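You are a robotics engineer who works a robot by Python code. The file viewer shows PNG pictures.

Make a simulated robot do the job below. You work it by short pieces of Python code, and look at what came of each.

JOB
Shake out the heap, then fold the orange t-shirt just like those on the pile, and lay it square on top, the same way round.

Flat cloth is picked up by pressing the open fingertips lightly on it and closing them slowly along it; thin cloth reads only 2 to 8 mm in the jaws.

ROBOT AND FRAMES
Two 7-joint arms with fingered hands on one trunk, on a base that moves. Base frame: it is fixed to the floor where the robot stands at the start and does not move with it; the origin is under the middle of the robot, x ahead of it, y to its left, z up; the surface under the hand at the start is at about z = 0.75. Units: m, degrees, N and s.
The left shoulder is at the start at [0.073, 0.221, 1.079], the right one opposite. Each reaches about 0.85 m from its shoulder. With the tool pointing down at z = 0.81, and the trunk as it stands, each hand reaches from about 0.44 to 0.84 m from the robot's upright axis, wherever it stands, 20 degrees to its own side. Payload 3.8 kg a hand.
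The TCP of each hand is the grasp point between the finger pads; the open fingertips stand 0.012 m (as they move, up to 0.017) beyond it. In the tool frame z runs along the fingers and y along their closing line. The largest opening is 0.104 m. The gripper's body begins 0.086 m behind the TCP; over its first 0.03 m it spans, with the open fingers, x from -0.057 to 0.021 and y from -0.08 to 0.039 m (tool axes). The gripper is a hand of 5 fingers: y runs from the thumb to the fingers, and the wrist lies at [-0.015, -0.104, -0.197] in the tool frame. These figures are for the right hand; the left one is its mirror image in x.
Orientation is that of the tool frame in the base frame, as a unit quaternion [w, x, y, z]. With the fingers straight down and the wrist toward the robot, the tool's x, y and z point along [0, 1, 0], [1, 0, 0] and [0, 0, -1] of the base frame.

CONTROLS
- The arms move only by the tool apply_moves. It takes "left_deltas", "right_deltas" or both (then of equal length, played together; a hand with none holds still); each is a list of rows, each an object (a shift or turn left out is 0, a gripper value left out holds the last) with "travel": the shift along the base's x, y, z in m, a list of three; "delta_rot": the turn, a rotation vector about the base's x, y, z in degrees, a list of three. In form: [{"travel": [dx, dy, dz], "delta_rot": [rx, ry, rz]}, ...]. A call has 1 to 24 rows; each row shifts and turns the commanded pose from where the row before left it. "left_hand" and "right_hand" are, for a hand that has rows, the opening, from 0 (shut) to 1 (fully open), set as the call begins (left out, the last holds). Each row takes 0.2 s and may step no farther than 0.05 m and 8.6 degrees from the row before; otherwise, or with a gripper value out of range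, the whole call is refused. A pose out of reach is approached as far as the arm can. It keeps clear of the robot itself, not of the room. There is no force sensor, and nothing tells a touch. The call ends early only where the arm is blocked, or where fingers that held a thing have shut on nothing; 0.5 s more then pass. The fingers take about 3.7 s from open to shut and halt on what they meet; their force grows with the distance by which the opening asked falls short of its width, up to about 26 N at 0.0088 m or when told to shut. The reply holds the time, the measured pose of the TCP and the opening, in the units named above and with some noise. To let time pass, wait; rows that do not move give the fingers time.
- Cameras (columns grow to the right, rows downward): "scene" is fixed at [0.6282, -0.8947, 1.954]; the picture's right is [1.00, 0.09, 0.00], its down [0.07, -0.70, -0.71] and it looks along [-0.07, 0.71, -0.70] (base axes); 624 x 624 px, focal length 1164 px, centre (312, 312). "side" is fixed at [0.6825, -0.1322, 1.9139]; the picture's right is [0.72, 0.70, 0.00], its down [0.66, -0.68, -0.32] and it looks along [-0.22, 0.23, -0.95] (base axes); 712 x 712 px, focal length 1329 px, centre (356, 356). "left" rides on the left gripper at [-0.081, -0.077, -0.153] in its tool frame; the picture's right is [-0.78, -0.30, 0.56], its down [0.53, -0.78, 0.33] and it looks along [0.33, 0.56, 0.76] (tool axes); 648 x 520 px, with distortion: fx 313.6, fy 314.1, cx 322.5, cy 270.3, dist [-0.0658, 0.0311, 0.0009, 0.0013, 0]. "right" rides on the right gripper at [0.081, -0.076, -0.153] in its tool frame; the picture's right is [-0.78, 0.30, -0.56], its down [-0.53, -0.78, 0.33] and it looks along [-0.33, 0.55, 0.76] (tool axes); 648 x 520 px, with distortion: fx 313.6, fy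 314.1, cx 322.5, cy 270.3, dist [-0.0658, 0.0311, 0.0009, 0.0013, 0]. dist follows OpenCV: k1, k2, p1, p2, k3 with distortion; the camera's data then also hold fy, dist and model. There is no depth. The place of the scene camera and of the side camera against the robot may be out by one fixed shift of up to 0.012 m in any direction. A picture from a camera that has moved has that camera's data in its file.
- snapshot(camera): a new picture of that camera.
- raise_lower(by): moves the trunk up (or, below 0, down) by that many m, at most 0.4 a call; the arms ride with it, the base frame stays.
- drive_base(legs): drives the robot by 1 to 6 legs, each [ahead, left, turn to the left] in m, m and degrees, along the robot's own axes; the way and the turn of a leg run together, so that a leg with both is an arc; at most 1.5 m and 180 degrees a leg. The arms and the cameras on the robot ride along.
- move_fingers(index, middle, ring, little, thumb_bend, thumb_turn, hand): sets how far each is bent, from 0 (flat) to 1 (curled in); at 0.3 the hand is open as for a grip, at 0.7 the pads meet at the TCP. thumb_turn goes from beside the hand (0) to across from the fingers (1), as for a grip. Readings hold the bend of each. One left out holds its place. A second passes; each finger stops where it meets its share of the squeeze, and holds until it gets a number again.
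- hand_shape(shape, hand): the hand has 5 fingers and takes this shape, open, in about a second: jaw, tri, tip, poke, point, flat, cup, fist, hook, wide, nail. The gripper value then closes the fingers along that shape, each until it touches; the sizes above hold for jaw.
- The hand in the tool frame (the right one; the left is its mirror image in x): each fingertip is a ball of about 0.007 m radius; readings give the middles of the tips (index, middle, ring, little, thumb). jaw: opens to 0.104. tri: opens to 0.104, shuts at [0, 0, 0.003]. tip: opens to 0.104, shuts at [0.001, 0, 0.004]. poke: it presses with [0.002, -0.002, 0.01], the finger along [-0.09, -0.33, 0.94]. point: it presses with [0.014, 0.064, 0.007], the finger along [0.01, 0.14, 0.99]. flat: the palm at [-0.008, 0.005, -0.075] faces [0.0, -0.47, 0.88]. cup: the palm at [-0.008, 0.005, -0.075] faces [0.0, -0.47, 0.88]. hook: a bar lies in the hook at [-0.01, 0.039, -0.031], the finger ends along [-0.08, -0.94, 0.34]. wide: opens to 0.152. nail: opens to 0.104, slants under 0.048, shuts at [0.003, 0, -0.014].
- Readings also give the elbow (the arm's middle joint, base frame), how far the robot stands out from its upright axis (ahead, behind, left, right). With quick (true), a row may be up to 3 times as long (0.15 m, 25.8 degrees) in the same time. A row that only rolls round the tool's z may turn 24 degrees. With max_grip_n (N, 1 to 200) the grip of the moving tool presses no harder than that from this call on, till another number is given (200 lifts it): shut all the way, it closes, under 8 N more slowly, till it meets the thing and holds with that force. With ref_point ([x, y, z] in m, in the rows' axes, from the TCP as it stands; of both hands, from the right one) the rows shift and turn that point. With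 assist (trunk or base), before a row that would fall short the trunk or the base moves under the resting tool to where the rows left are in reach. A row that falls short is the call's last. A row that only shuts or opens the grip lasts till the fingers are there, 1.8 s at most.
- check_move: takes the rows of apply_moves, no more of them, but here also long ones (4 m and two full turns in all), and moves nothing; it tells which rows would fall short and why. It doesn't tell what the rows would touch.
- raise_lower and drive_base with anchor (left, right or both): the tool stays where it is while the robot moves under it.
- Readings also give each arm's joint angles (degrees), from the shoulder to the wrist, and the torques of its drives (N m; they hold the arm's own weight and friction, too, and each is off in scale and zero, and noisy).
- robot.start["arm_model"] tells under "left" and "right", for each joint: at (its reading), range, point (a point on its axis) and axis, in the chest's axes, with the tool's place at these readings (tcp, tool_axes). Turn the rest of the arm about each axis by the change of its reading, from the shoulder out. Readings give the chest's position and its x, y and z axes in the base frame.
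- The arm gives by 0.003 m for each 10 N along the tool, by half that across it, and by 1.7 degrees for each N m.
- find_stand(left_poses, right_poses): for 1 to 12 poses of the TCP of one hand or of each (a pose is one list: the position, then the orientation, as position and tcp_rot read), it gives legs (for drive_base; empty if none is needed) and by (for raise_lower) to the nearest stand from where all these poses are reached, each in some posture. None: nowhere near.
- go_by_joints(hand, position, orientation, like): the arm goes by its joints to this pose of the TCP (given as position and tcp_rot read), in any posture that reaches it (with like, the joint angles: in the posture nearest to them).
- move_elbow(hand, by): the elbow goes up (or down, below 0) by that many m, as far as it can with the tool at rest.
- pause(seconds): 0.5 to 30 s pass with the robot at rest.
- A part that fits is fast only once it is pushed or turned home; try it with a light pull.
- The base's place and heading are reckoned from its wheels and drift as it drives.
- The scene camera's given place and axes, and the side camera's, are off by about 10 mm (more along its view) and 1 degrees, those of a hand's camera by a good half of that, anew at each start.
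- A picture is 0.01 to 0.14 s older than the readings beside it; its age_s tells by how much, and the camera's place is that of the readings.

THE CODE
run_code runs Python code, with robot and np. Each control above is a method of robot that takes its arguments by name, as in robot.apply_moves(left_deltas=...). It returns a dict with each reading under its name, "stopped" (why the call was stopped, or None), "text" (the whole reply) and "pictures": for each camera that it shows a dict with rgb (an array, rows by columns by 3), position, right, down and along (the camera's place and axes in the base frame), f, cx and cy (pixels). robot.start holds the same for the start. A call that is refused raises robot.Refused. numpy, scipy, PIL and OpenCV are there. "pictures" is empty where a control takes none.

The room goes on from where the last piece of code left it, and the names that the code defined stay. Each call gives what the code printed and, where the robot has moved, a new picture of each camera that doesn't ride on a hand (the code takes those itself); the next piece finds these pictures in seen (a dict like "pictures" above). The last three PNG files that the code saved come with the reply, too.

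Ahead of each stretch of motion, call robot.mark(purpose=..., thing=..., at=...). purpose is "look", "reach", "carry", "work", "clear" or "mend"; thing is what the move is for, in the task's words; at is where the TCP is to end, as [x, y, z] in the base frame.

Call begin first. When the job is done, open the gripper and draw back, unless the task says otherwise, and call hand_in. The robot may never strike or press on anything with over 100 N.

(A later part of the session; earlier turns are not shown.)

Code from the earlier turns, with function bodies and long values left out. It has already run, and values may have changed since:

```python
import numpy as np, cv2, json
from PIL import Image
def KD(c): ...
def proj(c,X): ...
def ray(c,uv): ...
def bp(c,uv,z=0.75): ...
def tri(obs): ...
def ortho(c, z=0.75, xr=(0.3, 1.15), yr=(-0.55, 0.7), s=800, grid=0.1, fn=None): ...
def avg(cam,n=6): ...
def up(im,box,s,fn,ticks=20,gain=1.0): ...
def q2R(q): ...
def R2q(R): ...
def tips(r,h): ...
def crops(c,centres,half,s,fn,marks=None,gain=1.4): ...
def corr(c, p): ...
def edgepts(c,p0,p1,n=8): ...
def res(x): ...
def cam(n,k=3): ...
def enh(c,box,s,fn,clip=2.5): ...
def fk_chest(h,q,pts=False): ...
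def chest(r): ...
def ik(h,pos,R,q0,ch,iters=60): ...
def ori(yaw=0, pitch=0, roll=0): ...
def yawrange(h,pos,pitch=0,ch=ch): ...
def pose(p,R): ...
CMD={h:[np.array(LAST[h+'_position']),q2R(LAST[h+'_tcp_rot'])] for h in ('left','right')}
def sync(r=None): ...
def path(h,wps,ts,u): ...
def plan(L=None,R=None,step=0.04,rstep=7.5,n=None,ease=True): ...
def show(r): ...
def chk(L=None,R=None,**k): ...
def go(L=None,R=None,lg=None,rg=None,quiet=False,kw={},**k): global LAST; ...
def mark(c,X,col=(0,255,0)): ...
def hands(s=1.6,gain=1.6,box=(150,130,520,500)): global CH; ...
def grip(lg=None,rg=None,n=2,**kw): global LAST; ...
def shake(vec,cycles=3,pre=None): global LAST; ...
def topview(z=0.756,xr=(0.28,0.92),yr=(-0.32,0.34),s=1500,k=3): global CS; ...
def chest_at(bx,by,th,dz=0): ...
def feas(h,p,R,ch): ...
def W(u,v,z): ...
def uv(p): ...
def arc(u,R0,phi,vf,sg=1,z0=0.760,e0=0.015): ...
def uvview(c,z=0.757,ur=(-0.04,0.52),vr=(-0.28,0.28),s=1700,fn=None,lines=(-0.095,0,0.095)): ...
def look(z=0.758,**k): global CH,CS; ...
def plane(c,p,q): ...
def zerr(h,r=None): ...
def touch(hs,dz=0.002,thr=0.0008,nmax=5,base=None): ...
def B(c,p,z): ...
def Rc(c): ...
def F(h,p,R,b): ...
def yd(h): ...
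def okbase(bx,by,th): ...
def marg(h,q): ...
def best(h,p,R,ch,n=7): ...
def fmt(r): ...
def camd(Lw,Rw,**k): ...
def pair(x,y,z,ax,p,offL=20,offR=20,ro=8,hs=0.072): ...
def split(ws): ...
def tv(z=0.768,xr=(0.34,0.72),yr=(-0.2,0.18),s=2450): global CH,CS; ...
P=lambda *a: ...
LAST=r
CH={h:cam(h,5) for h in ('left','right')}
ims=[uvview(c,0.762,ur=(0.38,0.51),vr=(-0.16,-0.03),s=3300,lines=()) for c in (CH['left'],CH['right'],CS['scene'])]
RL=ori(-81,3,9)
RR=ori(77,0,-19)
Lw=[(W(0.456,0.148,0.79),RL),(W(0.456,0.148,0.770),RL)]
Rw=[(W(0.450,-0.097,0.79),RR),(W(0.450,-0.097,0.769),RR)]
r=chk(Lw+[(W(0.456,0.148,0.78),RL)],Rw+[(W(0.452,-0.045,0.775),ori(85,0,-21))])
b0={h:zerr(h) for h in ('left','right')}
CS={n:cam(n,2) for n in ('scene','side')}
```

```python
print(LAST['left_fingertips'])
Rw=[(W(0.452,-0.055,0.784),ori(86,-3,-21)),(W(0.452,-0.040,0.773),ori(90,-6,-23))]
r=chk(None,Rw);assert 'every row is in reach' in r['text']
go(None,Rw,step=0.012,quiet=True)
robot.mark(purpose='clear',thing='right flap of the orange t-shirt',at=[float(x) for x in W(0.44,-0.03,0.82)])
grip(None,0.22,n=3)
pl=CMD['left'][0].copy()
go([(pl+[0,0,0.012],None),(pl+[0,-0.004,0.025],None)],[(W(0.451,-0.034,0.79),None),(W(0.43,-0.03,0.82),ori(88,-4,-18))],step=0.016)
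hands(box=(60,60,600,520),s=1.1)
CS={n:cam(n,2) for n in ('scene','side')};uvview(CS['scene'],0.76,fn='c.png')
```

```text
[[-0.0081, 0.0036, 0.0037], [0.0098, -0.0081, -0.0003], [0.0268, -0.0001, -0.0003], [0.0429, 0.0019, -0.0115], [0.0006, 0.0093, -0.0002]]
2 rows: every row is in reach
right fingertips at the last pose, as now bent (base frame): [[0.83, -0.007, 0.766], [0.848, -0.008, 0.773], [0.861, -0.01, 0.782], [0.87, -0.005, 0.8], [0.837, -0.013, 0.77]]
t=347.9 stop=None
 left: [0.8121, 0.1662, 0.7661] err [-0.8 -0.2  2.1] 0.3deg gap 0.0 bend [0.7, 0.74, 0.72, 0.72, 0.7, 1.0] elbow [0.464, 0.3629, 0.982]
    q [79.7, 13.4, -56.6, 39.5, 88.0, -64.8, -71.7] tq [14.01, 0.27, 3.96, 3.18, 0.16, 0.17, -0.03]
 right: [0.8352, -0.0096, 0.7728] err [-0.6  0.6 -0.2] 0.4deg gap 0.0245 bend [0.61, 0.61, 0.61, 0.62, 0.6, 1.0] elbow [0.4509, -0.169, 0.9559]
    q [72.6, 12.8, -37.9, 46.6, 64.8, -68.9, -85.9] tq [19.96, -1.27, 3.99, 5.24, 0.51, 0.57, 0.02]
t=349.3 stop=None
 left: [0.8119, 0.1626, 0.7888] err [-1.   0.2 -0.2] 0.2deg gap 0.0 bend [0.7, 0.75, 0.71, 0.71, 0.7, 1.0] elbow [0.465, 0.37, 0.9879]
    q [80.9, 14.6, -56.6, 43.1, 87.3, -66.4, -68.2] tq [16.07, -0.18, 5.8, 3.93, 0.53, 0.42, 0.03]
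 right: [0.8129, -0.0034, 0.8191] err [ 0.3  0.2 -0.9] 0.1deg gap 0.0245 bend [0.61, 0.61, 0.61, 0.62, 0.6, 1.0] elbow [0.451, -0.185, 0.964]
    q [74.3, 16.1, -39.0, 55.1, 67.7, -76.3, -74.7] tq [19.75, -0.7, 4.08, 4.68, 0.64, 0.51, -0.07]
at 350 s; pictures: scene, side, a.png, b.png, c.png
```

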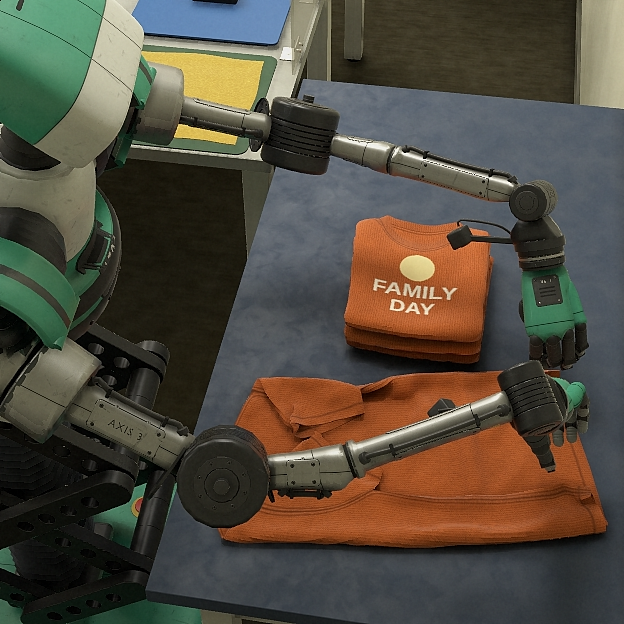

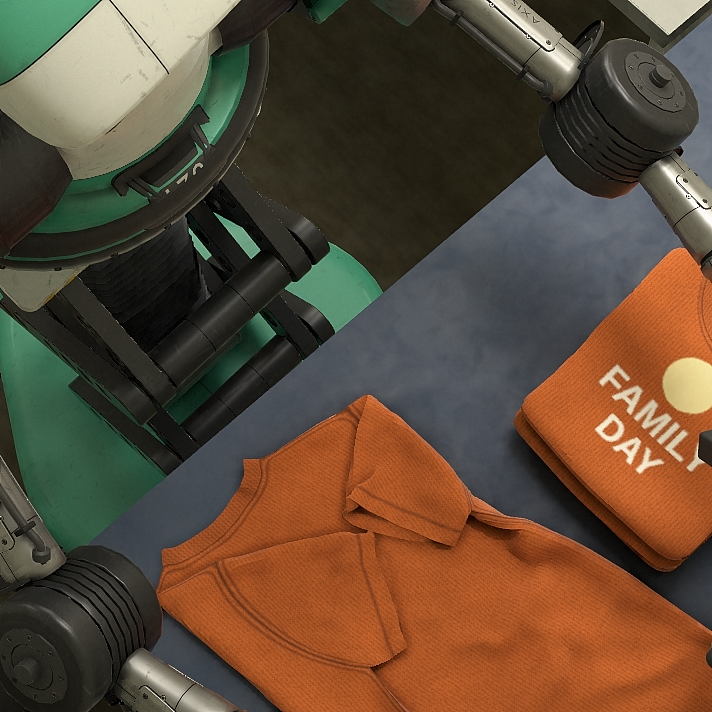

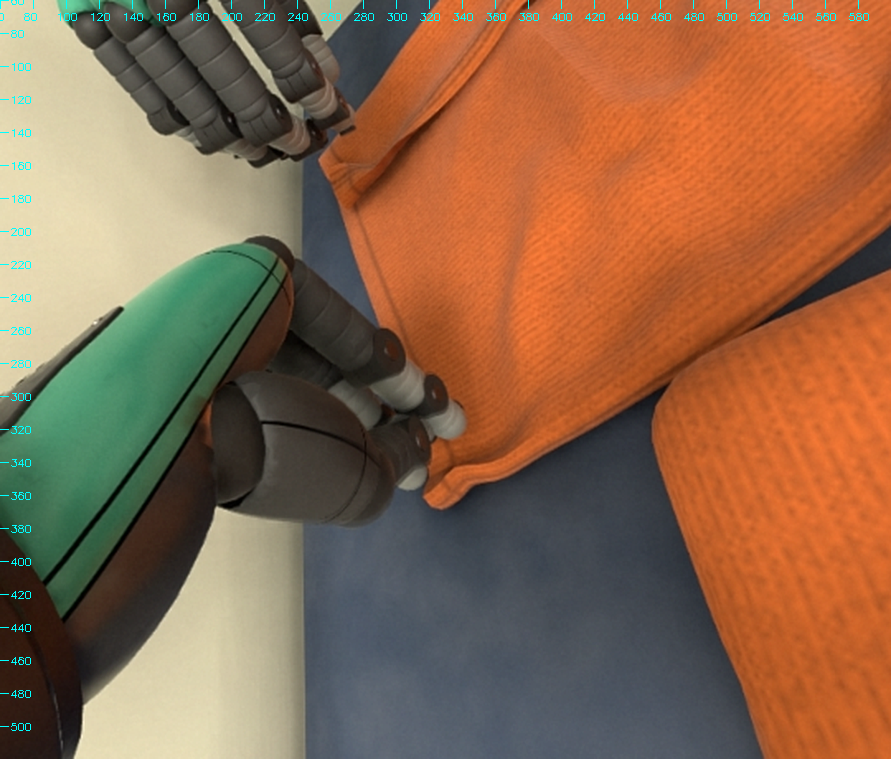

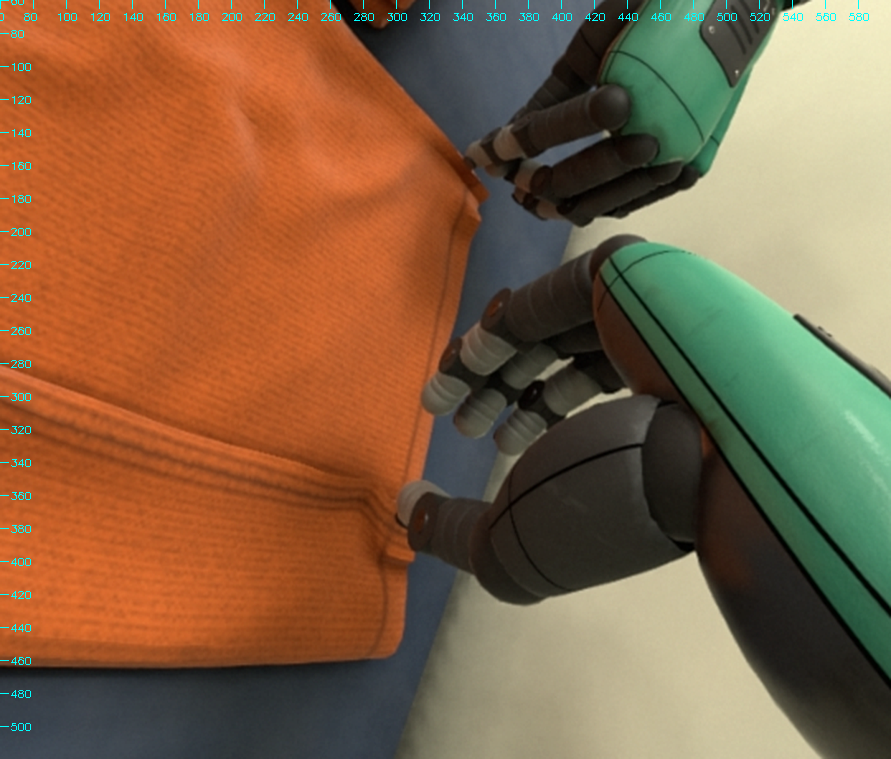

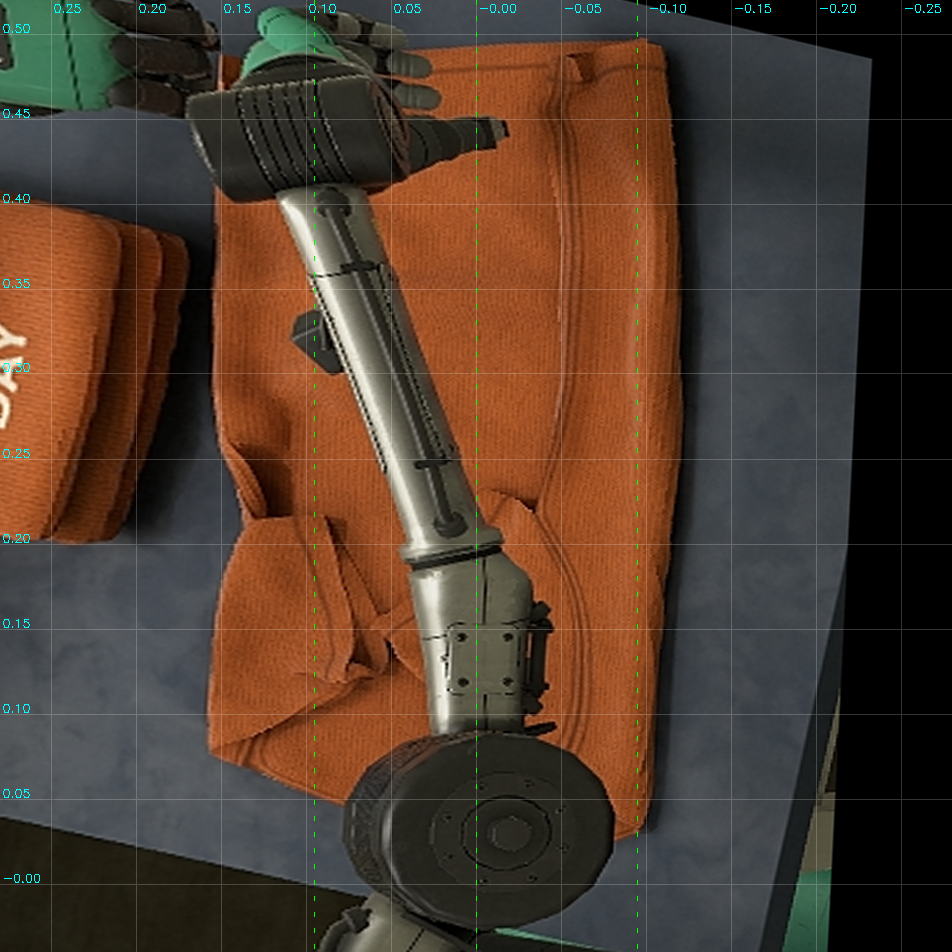

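```python
RL=ori(-81,2,3);RR=ori(48,-2,0)
Lw=[(W(0.452,0.15,0.795),ori(-81,2,6)),(W(0.452,0.151,0.785),RL)];Rw=[(W(0.25,0.04,0.835),ori(66,-2,-6)),(W(0.108,0.088,0.80),RR)]
r=chk(Lw+[(W(0.452,0.151,0.764),RL),(W(0.452,0.09,0.81),ori(-81,-8,8)),(W(0.452,0.005,0.78),ori(-81,-18,14))],Rw+[(W(0.108,0.088,0.766),RR),(W(0.11,0.03,0.80),RR),(W(0.113,-0.045,0.785),ori(55,-4,0))])
assert 'every row is in reach' in r['text']
robot.mark(purpose='reach',thing='left side of the orange t-shirt: hem corner and sleeve',at=[float(x) for x in W(0.108,0.088,0.768)])
go(Lw,Rw,lg=0.33,rg=0.30,step=0.03)
CH={h:cam(h,4) for h in ('left','right')};CS={n:cam(n,3) for n in ('scene','side')}
up(CH['right']['rgb'],(150,180,470,450),3,'a.png',gain=1.6)
ims=[uvview(c,0.76,ur=(0.02,0.25),vr=(-0.02,0.18),s=2300,lines=()) for c in (CH['right'],CS['side'])]
Image.fromarray(np.clip(np.hstack(ims)*1.3,0,255).astype(np.uint8)).save('b.png')
ims=[uvview(c,0.757,ur=(0.38,0.52),vr=(0.08,0.2),s=3800,lines=()) for c in (CH['left'],CS['scene'])]
Image.fromarray(np.clip(np.hstack(ims)*1.3,0,255).astype(np.uint8)).save('c.png')
```

```text
17 rows: left hand would fall short: row 15, 16, 17 (row 15: the arm is stretched; short by 0.015 m and 2.0 degrees; the last pose is in reach with the trunk moved by -0.1 m; with assist the robot looks for a place from which the rows are in reach)
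left fingertips at the last pose, as now bent (base frame): [[0.82, 0.033, 0.773], [0.836, 0.044, 0.787], [0.855, 0.033, 0.784], [0.868, 0.028, 0.799], [0.829, 0.03, 0.781]]
right fingertips at the last pose, as now bent (base frame): [[0.507, -0.047, 0.779], [0.521, -0.057, 0.779], [0.535, -0.067, 0.783], [0.548, -0.072, 0.796], [0.489, -0.083, 0.783]]
Traceback (most recent call last):
  File "code129", line 4, in <module>
    assert 'every row is in reach' in r['text']
           ^^^^^^^^^^^^^^^^^^^^^^^^^^^^^^^^^^^^
AssertionError
at 350 s; pictures: scene, side
```

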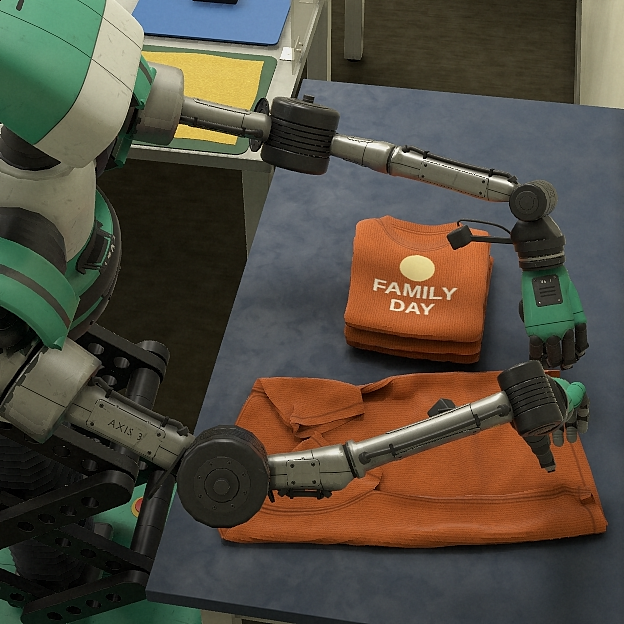

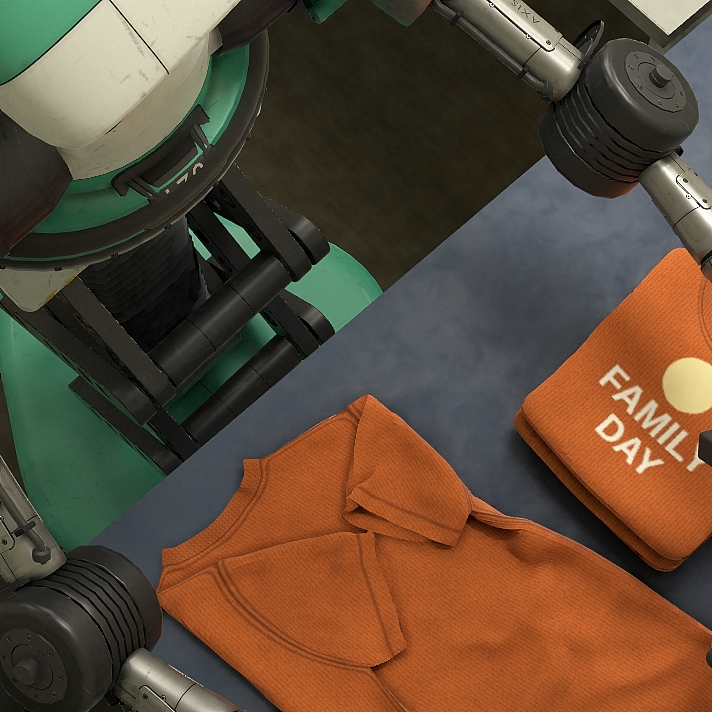

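```python
for yw,pt,ro in ((-81,-15,26),(-75,-18,28),(-72,-20,30)):
    r=chk(Lw+[(W(0.452,0.151,0.764),RL),(W(0.452,0.09,0.81),ori(-80,-6,14)),(W(0.452,0.0,0.778),ori(yw,pt,ro))],Rw+[(W(0.108,0.088,0.766),RR),(W(0.11,0.03,0.80),RR),(W(0.113,-0.045,0.785),ori(55,-4,0))])
    if 'every row is in reach' in r['text']: END=(yw,pt,ro);break
else: raise SystemExit
robot.mark(purpose='reach',thing='left side of the orange t-shirt: hem corner and sleeve',at=[float(x) for x in W(0.108,0.088,0.768)])
go(Lw,Rw,lg=0.33,rg=0.30,step=0.03)
CH={h:cam(h,4) for h in ('left','right')};CS={n:cam(n,3) for n in ('scene','side')}
up(CH['right']['rgb'],(150,180,470,450),3,'a.png',gain=1.6)
ims=[uvview(c,0.76,ur=(0.02,0.25),vr=(-0.02,0.18),s=2300,lines=()) for c in (CH['right'],CS['side'])]
Image.fromarray(np.clip(np.hstack(ims)*1.3,0,255).astype(np.uint8)).save('b.png')
ims=[uvview(c,0.757,ur=(0.38,0.52),vr=(0.08,0.2),s=3800,lines=()) for c in (CH['left'],CS['scene'])]
Image.fromarray(np.clip(np.hstack(ims)*1.3,0,255).astype(np.uint8)).save('c.png')
```

```text
17 rows: every row is in reach
left fingertips at the last pose, as now bent (base frame): [[0.822, 0.028, 0.77], [0.835, 0.038, 0.786], [0.854, 0.026, 0.788], [0.864, 0.021, 0.805], [0.829, 0.025, 0.78]]
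right fingertips at the last pose, as now bent (base frame): [[0.507, -0.047, 0.779], [0.521, -0.057, 0.779], [0.535, -0.066, 0.783], [0.548, -0.072, 0.796], [0.489, -0.082, 0.783]]
t=352.9 stop=None
 left: [0.8063, 0.1783, 0.785] err [-0.7 -0.3  0. ] 0.2deg gap 0.0337 bend [0.57, 0.54, 0.57, 0.57, 0.54, 1.0] elbow [0.4709, 0.3529, 1.0001]
    q [83.5, 11.3, -55.1, 32.5, 89.7, -72.1, -72.1] tq [16.02, 0.26, 4.62, 4.08, 0.52, 0.21, 0.05]
 right: [0.4759, 0.0648, 0.7988] err [-0.5  0.5 -1.2] 0.2deg gap 0.0319 bend [0.58, 0.58, 0.58, 0.58, 0.57, 1.0] elbow [0.2871, -0.2799, 0.853]
    q [30.8, 36.5, -41.3, 140.6, 36.1, -86.5, 16.3] tq [9.49, 0.24, 4.0, 4.55, -0.1, 0.73, -0.12]
at 353 s; pictures: scene, side, a.png, b.png, c.png
```

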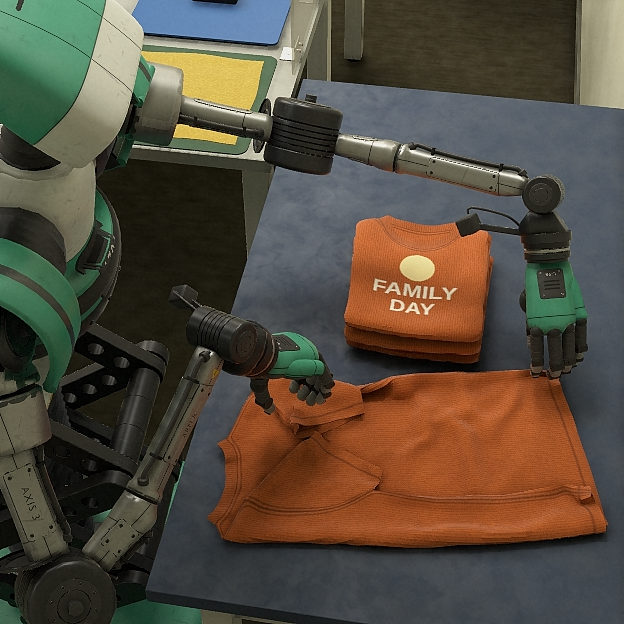

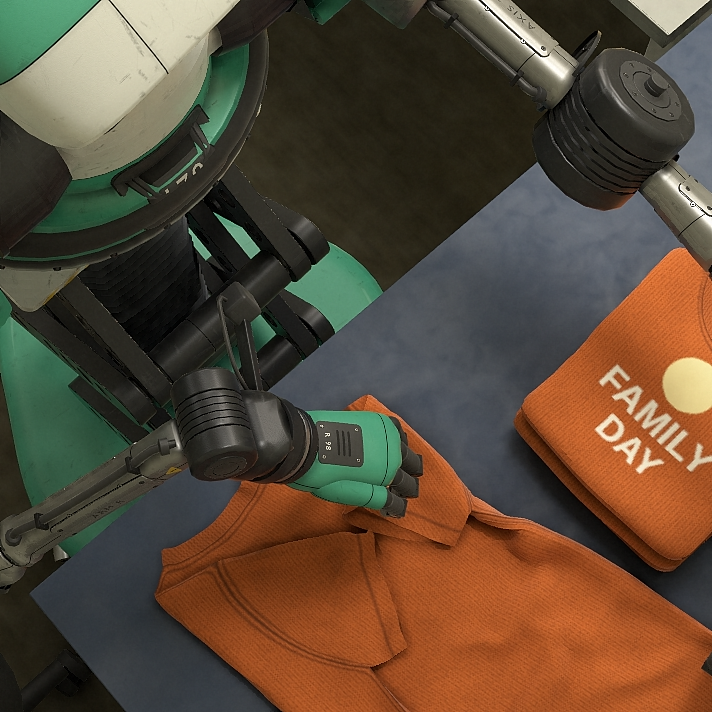

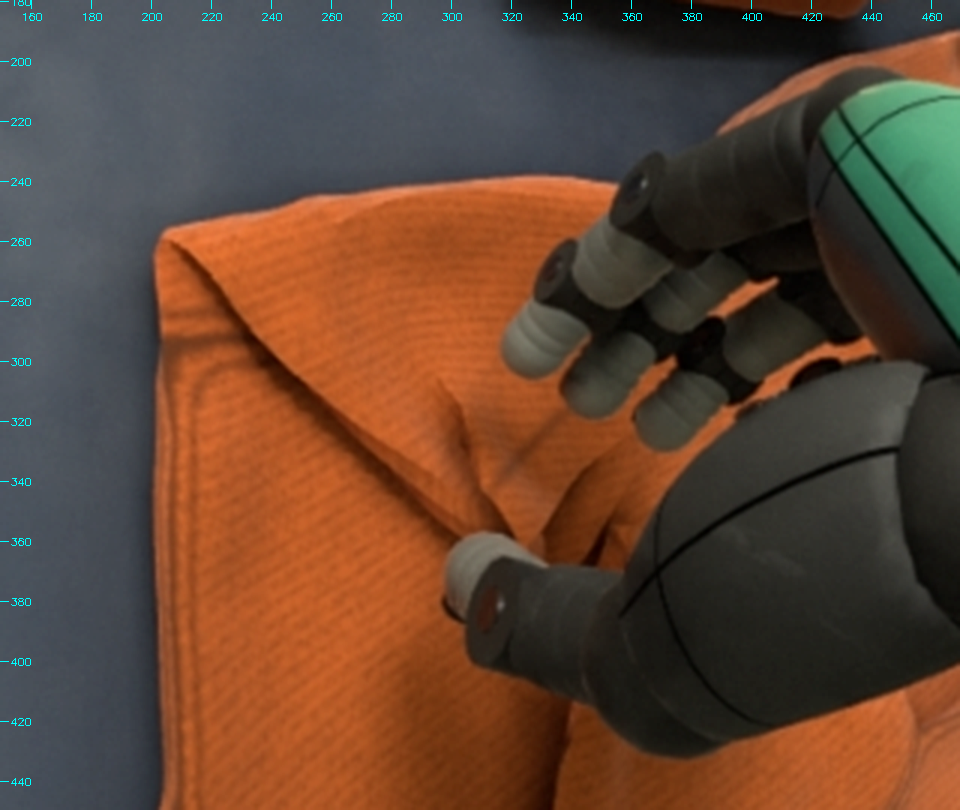

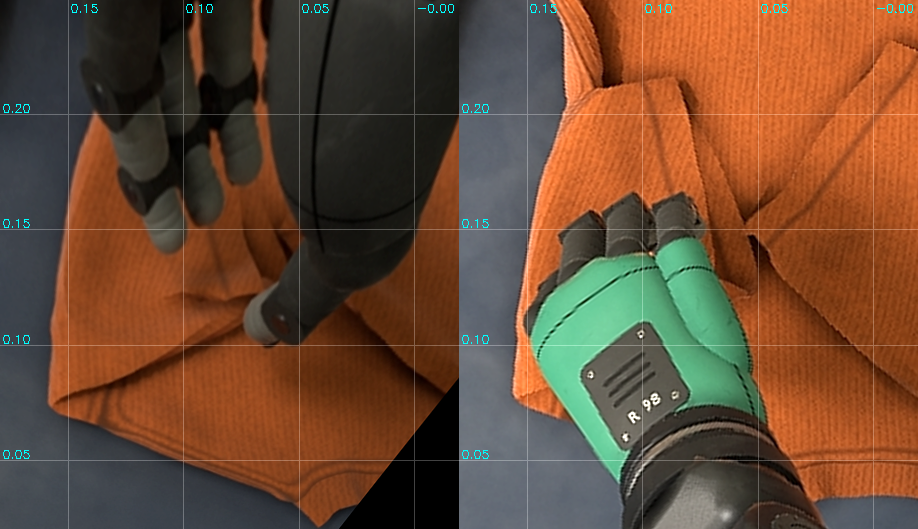

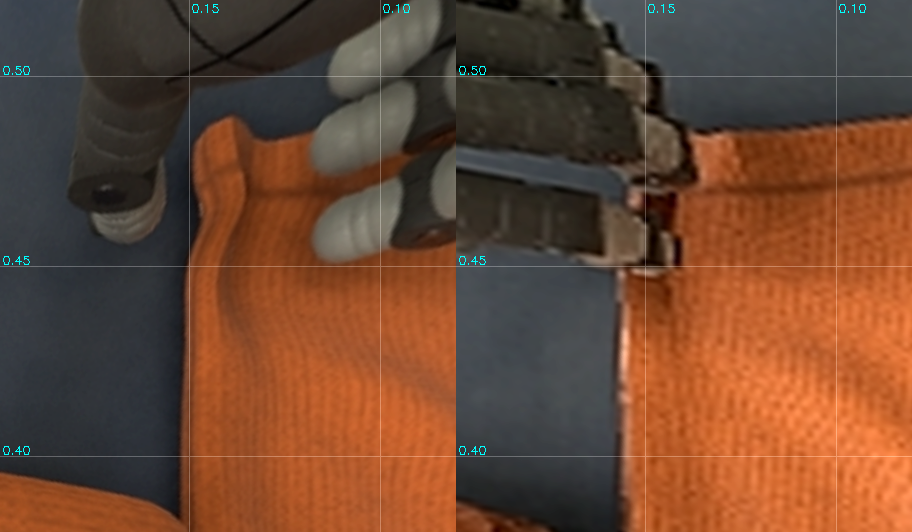

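```python
import inspect
look()
show(LAST)
for h in ('left','right'):
    T=tips(LAST,h);print(h,[ (uv(t),round(t[2],4)) for t in T])
```

```text
t=352.9 stop=None
 left: [0.8063, 0.1783, 0.785] err [-0.7 -0.3  0. ] 0.2deg gap 0.0337 bend [0.57, 0.54, 0.57, 0.57, 0.54, 1.0] elbow [0.4709, 0.3529, 1.0001]
    q [83.5, 11.3, -55.1, 32.5, 89.7, -72.1, -72.1] tq [16.02, 0.26, 4.62, 4.08, 0.52, 0.21, 0.05]
 right: [0.4759, 0.0648, 0.7988] err [-0.5  0.5 -1.2] 0.2deg gap 0.0319 bend [0.58, 0.58, 0.58, 0.58, 0.57, 1.0] elbow [0.2871, -0.2799, 0.853]
    q [30.8, 36.5, -41.3, 140.6, 36.1, -86.5, 16.3] tq [9.49, 0.24, 4.0, 4.55, -0.1, 0.73, -0.12]
left [((0.446, 0.1266), np.float64(0.7814)), ((0.4669, 0.1252), np.float64(0.7788)), ((0.4791, 0.1259), np.float64(0.7866)), ((0.4936, 0.1241), np.float64(0.801)), ((0.4506, 0.1771), np.float64(0.782))]
right [((0.1215, 0.1072), np.float64(0.7948)), ((0.1322, 0.0941), np.float64(0.7945)), ((0.1433, 0.0815), np.float64(0.7982)), ((0.1537, 0.0719), np.float64(0.8112)), ((0.0891, 0.073), np.float64(0.7965))]
at 353 s; pictures: a.png, b.png, c.png
```

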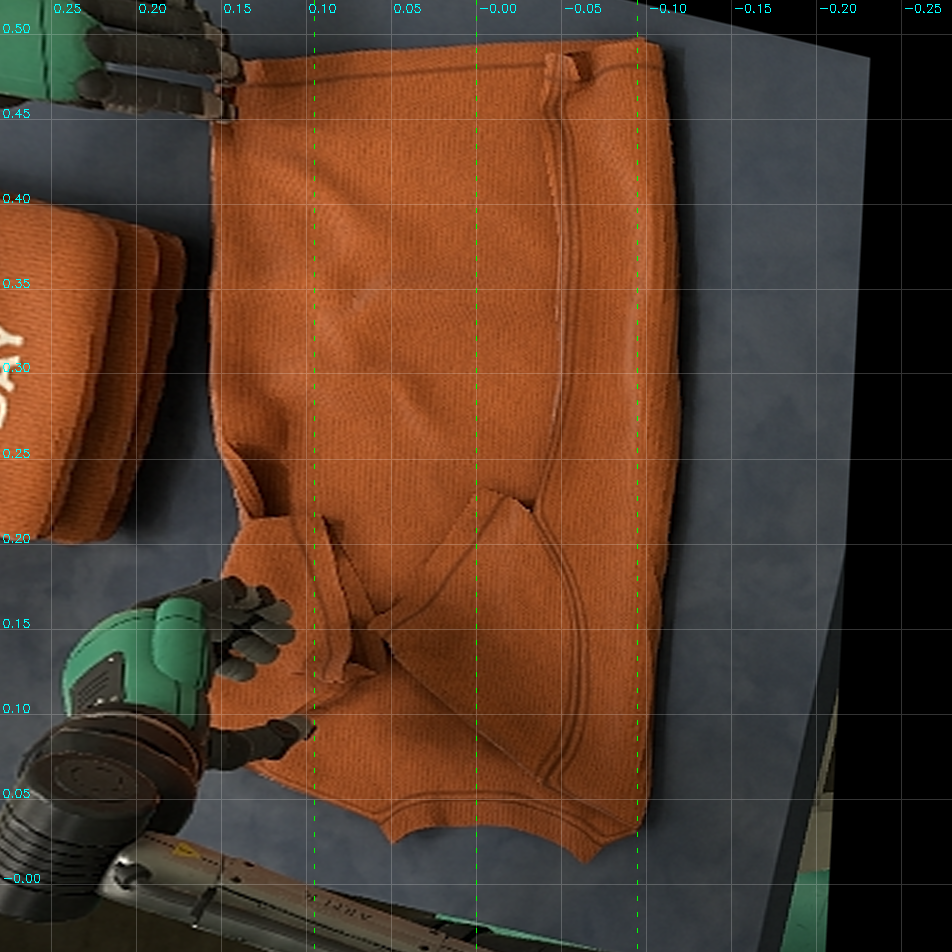

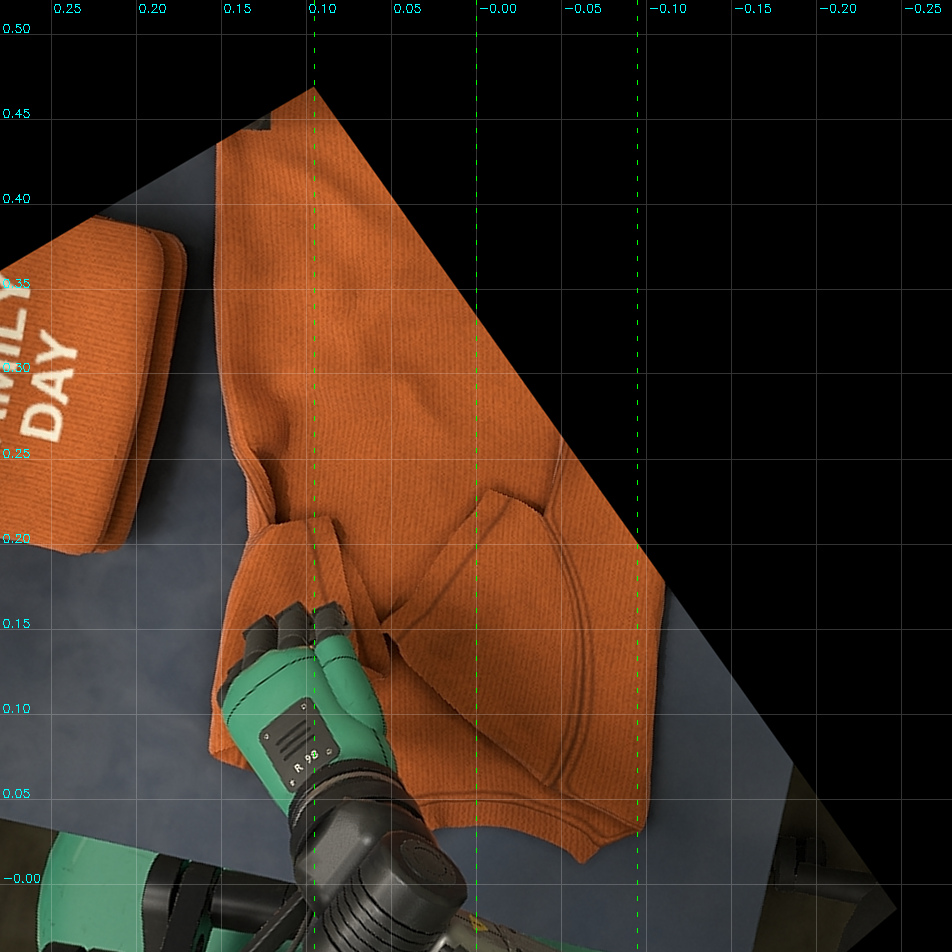

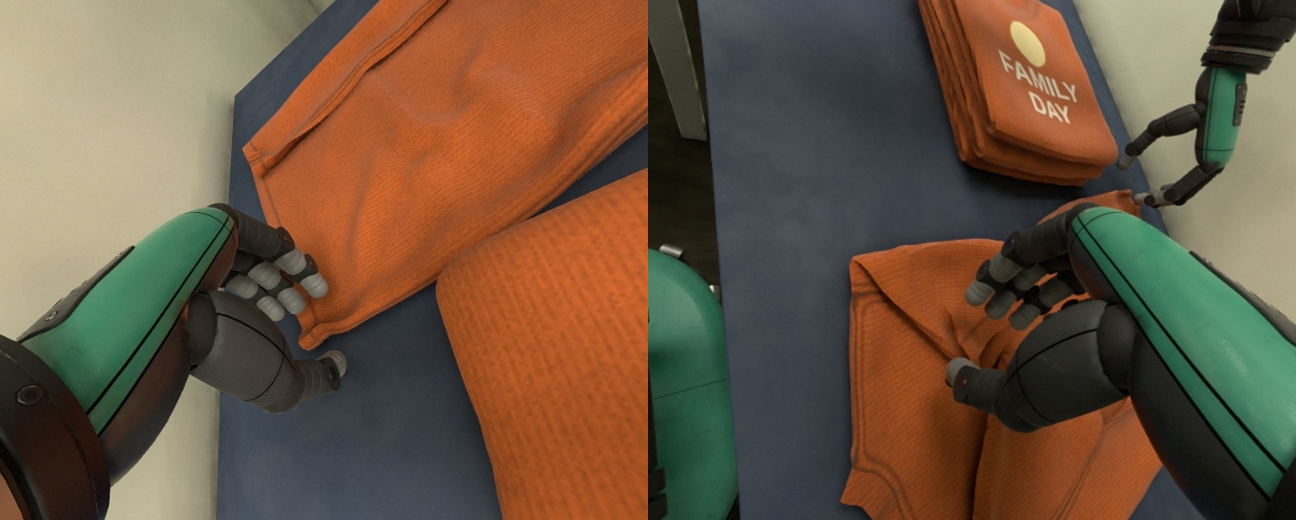

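```python
robot.mark(purpose='reach',thing='orange t-shirt (left hem corner and left sleeve)',at=W(0.452,0.151,0.765).tolist())
go(L=[(W(0.452,0.150,0.769),ori(-81,4,3))],R=[(W(0.107,0.088,0.768),ori(48,-2,0))],n=4)
touch(['left'],dz=0.0015,thr=0.0007,nmax=4)
for h in ('left','right'):
    T=tips(LAST,h);print(h,[ (uv(t),round(float(t[2]),4)) for t in T])
hands()
```

```text
t=354.4 stop=None
 left: [0.8058, 0.1778, 0.7687] err [-1.3  0.2 -0.3] 0.4deg gap 0.032 bend [0.57, 0.56, 0.56, 0.57, 0.58, 1.0] elbow [0.468, 0.354, 0.991]
    q [81.5, 11.3, -53.6, 31.7, 90.6, -70.4, -74.9] tq [16.36, 0.49, 4.4, 4.37, 0.61, 0.28, 0.06]
 right: [0.4751, 0.0647, 0.7674] err [-0.4  0.5 -0.6] 0.2deg gap 0.0319 bend [0.58, 0.58, 0.58, 0.58, 0.57, 1.0] elbow [0.2689, -0.286, 0.851]
    q [27.0, 38.2, -43.2, 138.5, 32.5, -80.7, 14.9] tq [8.19, 1.23, 4.2, 5.44, -0.15, 0.76, -0.08]
left 0.7675 0.2 [16.2, -0.49, 4.58, 4.15, 0.65, 0.24, 0.0] [0.57, 0.57, 0.56, 0.57, 0.58, 1.0]
left 0.766 0.2 [16.19, -0.43, 4.48, 4.0, 0.61, 0.25, 0.03] [0.57, 0.57, 0.56, 0.57, 0.58, 1.0]
left 0.7645 1.6 [15.59, -0.38, 3.84, 3.64, 0.43, 0.21, -0.06] [0.57, 0.57, 0.56, 0.57, 0.58, 1.0]
left [((0.4462, 0.1265), 0.763), ((0.4632, 0.1265), 0.7641), ((0.4785, 0.1266), 0.7683), ((0.4937, 0.1247), 0.7829), ((0.4516, 0.1753), 0.7612)]
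right [((0.1206, 0.1072), 0.7637), ((0.1312, 0.0941), 0.7635), ((0.1423, 0.0814), 0.7671), ((0.1526, 0.0718), 0.7802), ((0.0881, 0.0731), 0.7654)]
at 356 s; pictures: scene, side, a.png, b.png
```

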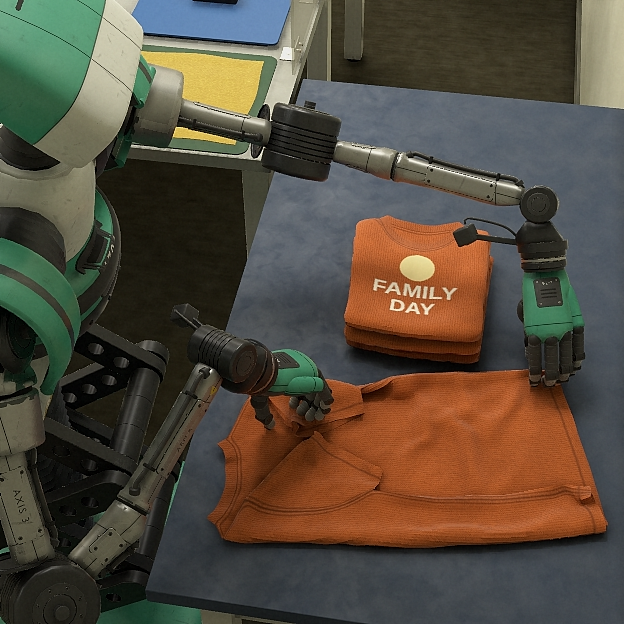

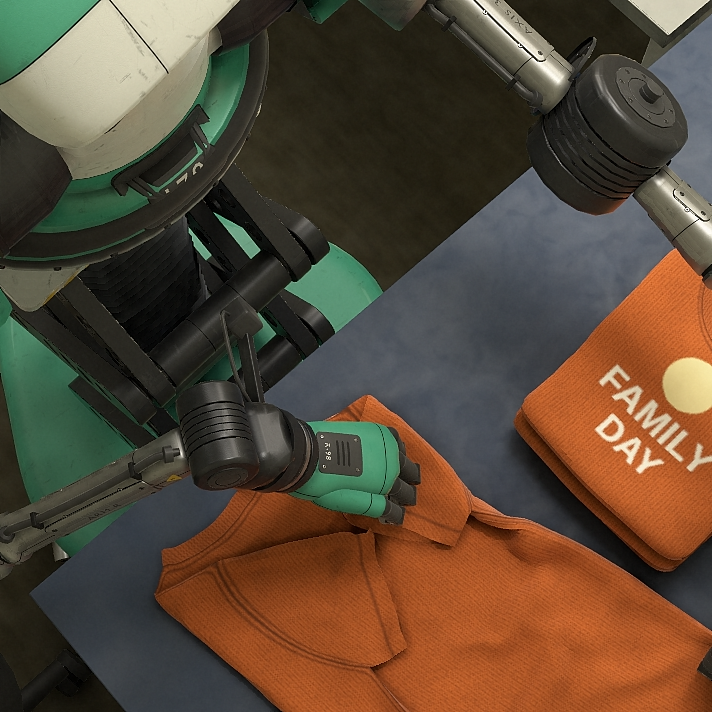

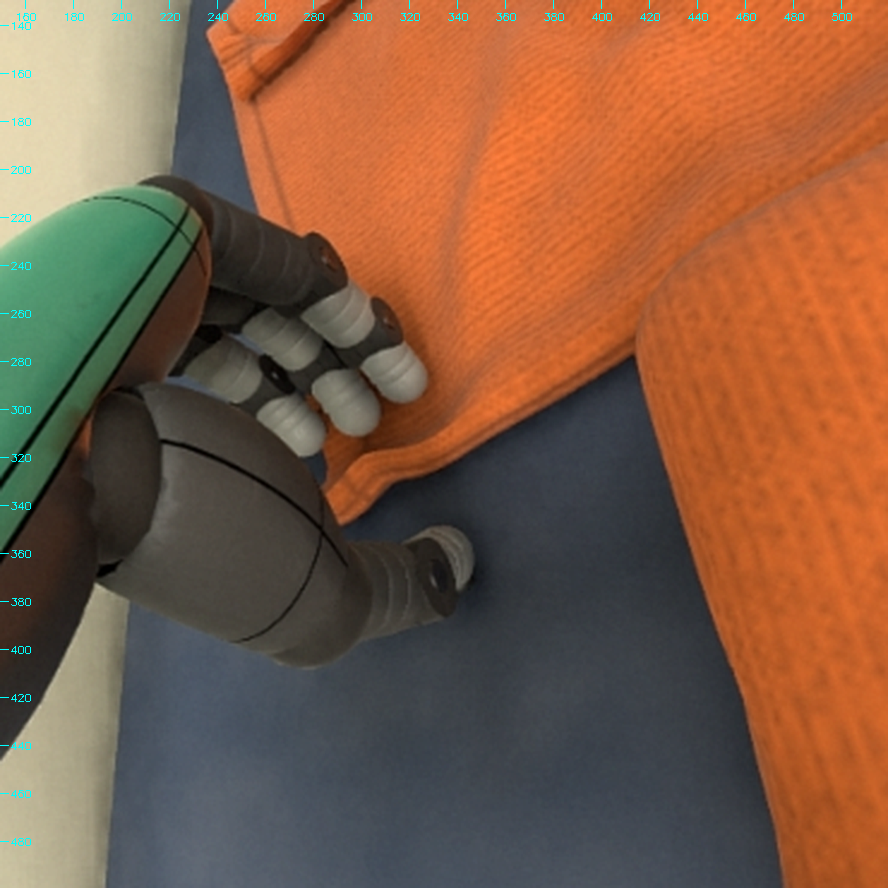

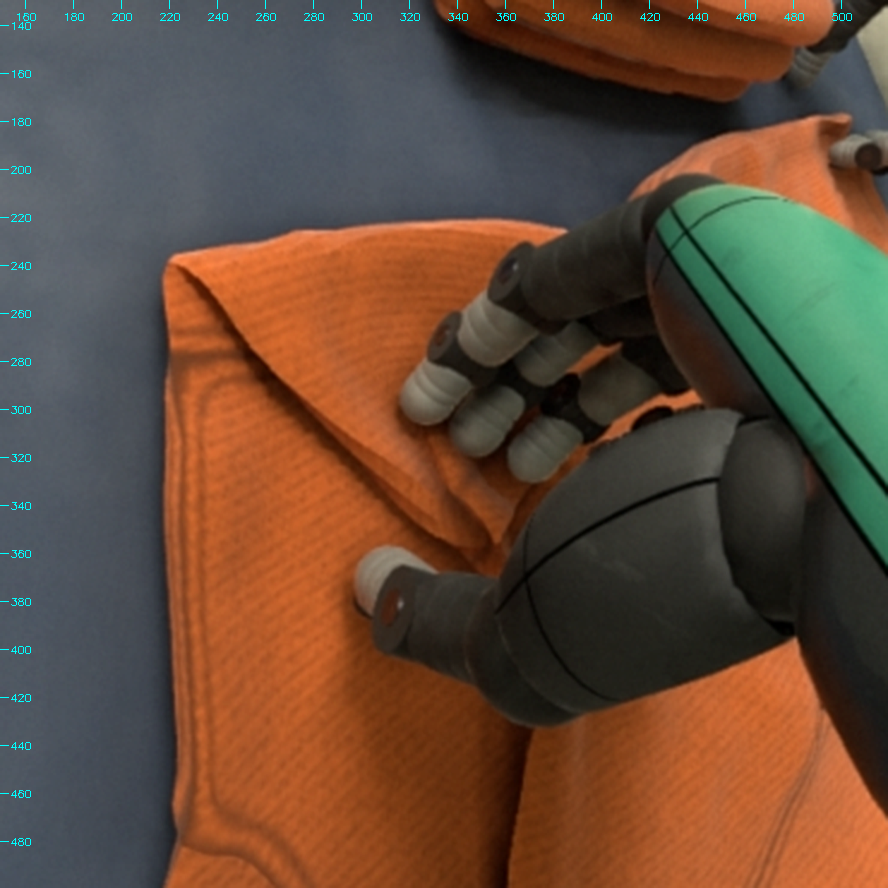

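```python
pl=CMD['left'][0].copy();pr=CMD['right'][0].copy()
go(L=[(pl+0.008*yd('left')+[0,0,0.0003],ori(-81,2.5,3))],R=[(pr+0.004*yd('right')-[0,0,0.0015],ori(48,-1,0))],lg=0,rg=0,n=7,ease=False)
grip(0,0,n=2)
robot.mark(purpose='work',thing='orange t-shirt (fold the left side in)',at=W(0.452,0.0,0.778).tolist())
go(L=[(W(0.452,0.132,0.792),ori(-81,0,6))],R=[(W(0.11,0.075,0.79),ori(49,-2,0))],n=4)
hands()
```

```text
t=357.7 stop=None
 left: [0.8074, 0.1699, 0.7659] err [-1.   0.2  1.1] 0.4deg gap 0.0 bend [0.67, 0.7, 0.71, 0.72, 0.7, 1.0] elbow [0.4719, 0.3361, 0.9992]
    q [83.3, 7.9, -54.0, 26.1, 89.9, -70.5, -76.2] tq [14.47, 0.02, 3.22, 3.4, 0.12, 0.15, -0.03]
 right: [0.4774, 0.0671, 0.7663] err [-0.7 -0.  -0.2] 0.2deg gap 0.0 bend [0.7, 0.71, 0.72, 0.72, 0.7, 1.0] elbow [0.2689, -0.2862, 0.8501]
    q [26.8, 38.0, -43.3, 138.1, 32.0, -79.8, 14.8] tq [7.86, 0.72, 4.06, 4.48, -0.12, 0.68, -0.08]
t=358.6 stop=None
 left: [0.8077, 0.1703, 0.7656] err [-0.7  0.6  0.8] 0.4deg gap 0.0 bend [0.69, 0.7, 0.72, 0.72, 0.7, 1.0] elbow [0.4719, 0.3361, 0.9992]
    q [83.3, 7.9, -54.0, 26.0, 89.9, -70.5, -76.2] tq [14.78, -0.23, 3.11, 3.52, 0.33, -0.04, 0.01]
 right: [0.4775, 0.0671, 0.7661] err [-0.6 -0.  -0.4] 0.2deg gap 0.0 bend [0.7, 0.72, 0.72, 0.72, 0.71, 1.0] elbow [0.2689, -0.2862, 0.8501]
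    q [26.8, 38.0, -43.3, 138.1, 32.0, -79.8, 14.8] tq [8.38, 0.97, 3.98, 4.57, -0.1, 0.72, -0.08]
t=359.9 stop=None
 left: [0.8084, 0.1605, 0.7906] err [-1.4  0.6 -1.4] 0.2deg gap 0.0 bend [0.69, 0.7, 0.72, 0.72, 0.7, 1.0] elbow [0.4709, 0.3567, 1.0011]
    q [84.1, 12.3, -60.4, 38.2, 89.9, -68.3, -67.6] tq [16.37, 0.22, 5.7, 3.77, 0.54, 0.4, 0.08]
 right: [0.4793, 0.0521, 0.7888] err [-1.1  0.3 -1.2] 0.2deg gap 0.0 bend [0.7, 0.72, 0.72, 0.72, 0.7, 1.0] elbow [0.276, -0.295, 0.8601]
    q [28.8, 39.9, -39.5, 140.1, 38.1, -82.7, 13.7] tq [9.43, 0.73, 4.78, 4.24, -0.08, 0.75, -0.01]
at 360 s; pictures: scene, side, a.png, b.png
```

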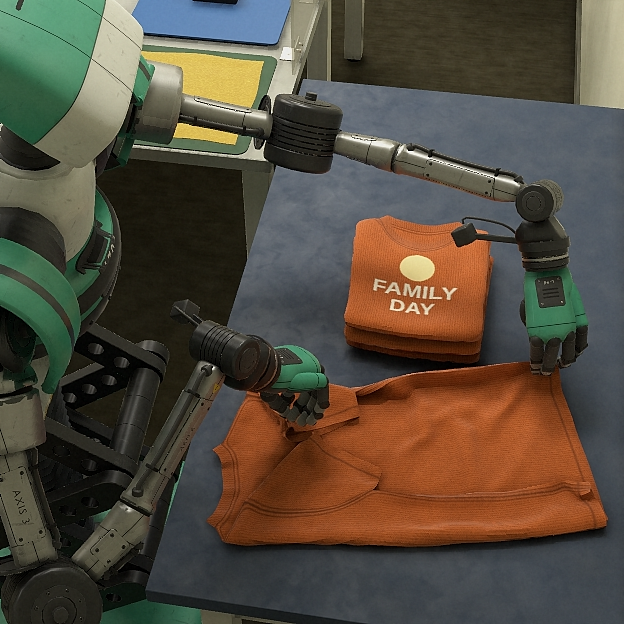

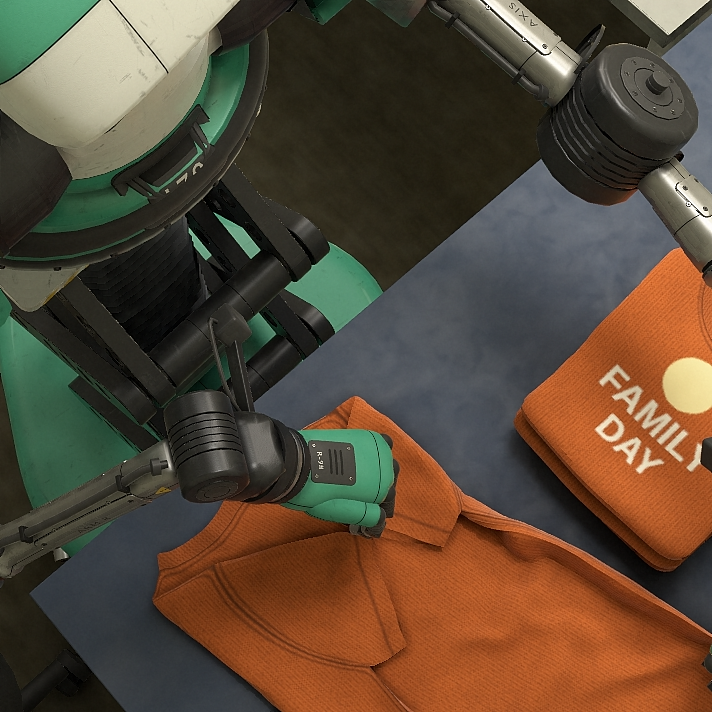

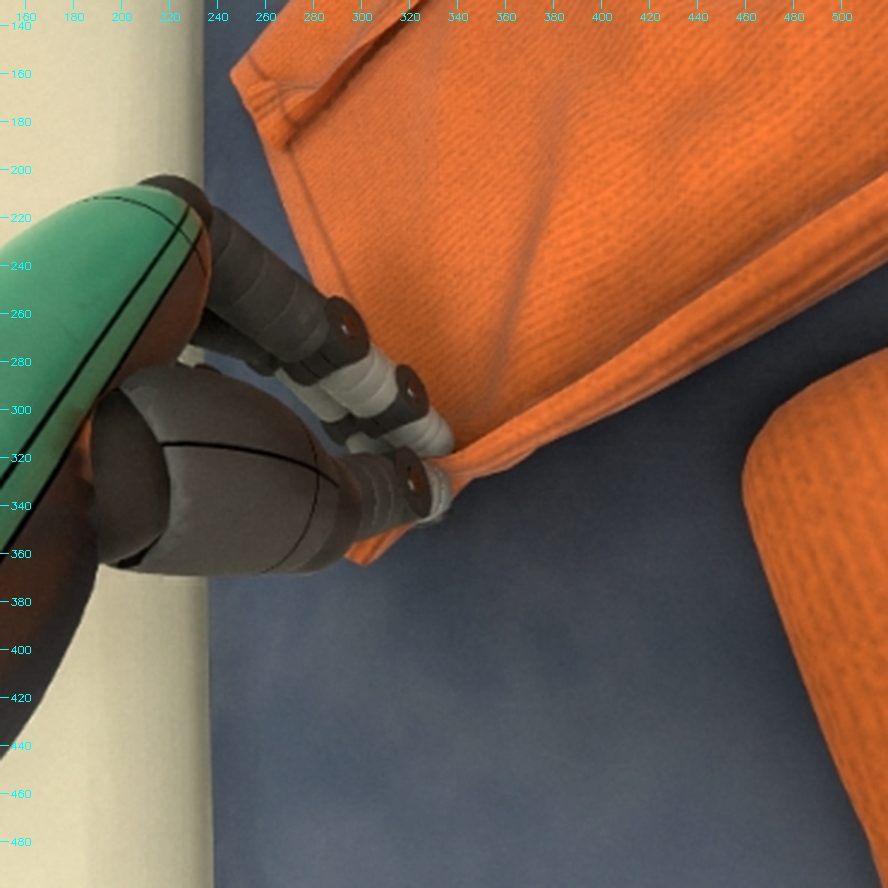

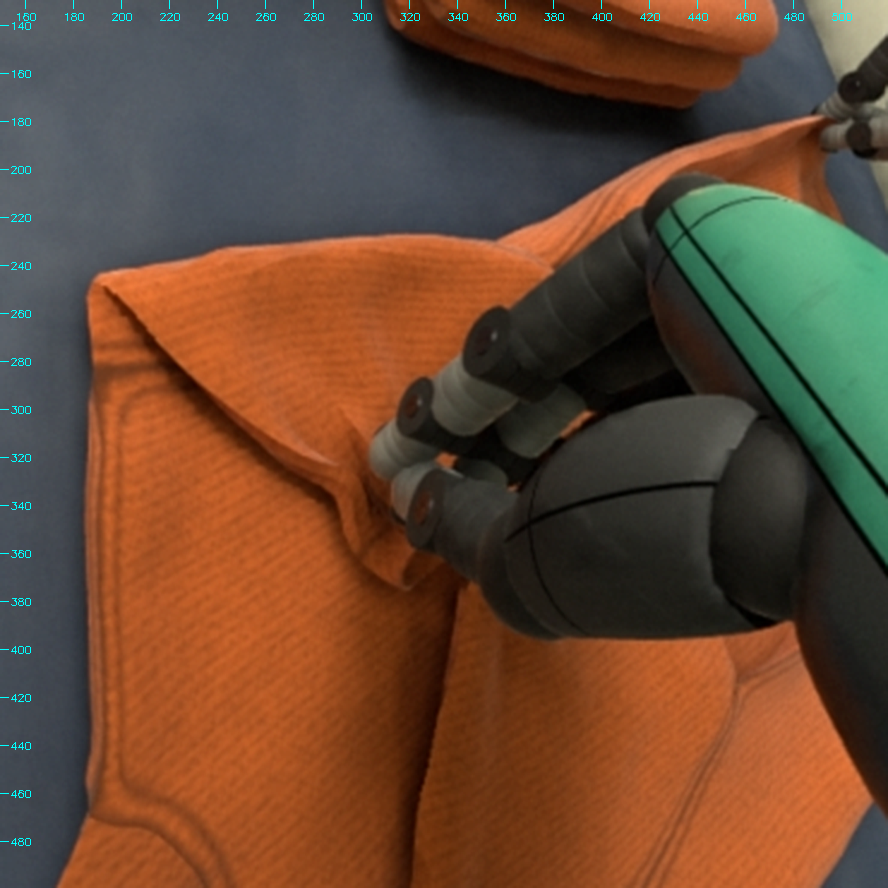

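```python
CS={n:cam(n,3) for n in ('scene','side')};CH={h:cam(h,2) for h in ('left','right')}
uvview(CS['scene'],0.763,ur=(0.0,0.26),vr=(-0.06,0.2),s=3500,fn='a.png')
uvview(CH['right'],0.763,ur=(0.0,0.26),vr=(-0.06,0.2),s=3500,fn='b.png')
uvview(CS['side'],0.763,ur=(0.0,0.26),vr=(-0.06,0.2),s=3500,fn='c.png')
```

```text
at 360 s; pictures: a.png, b.png, c.png
```

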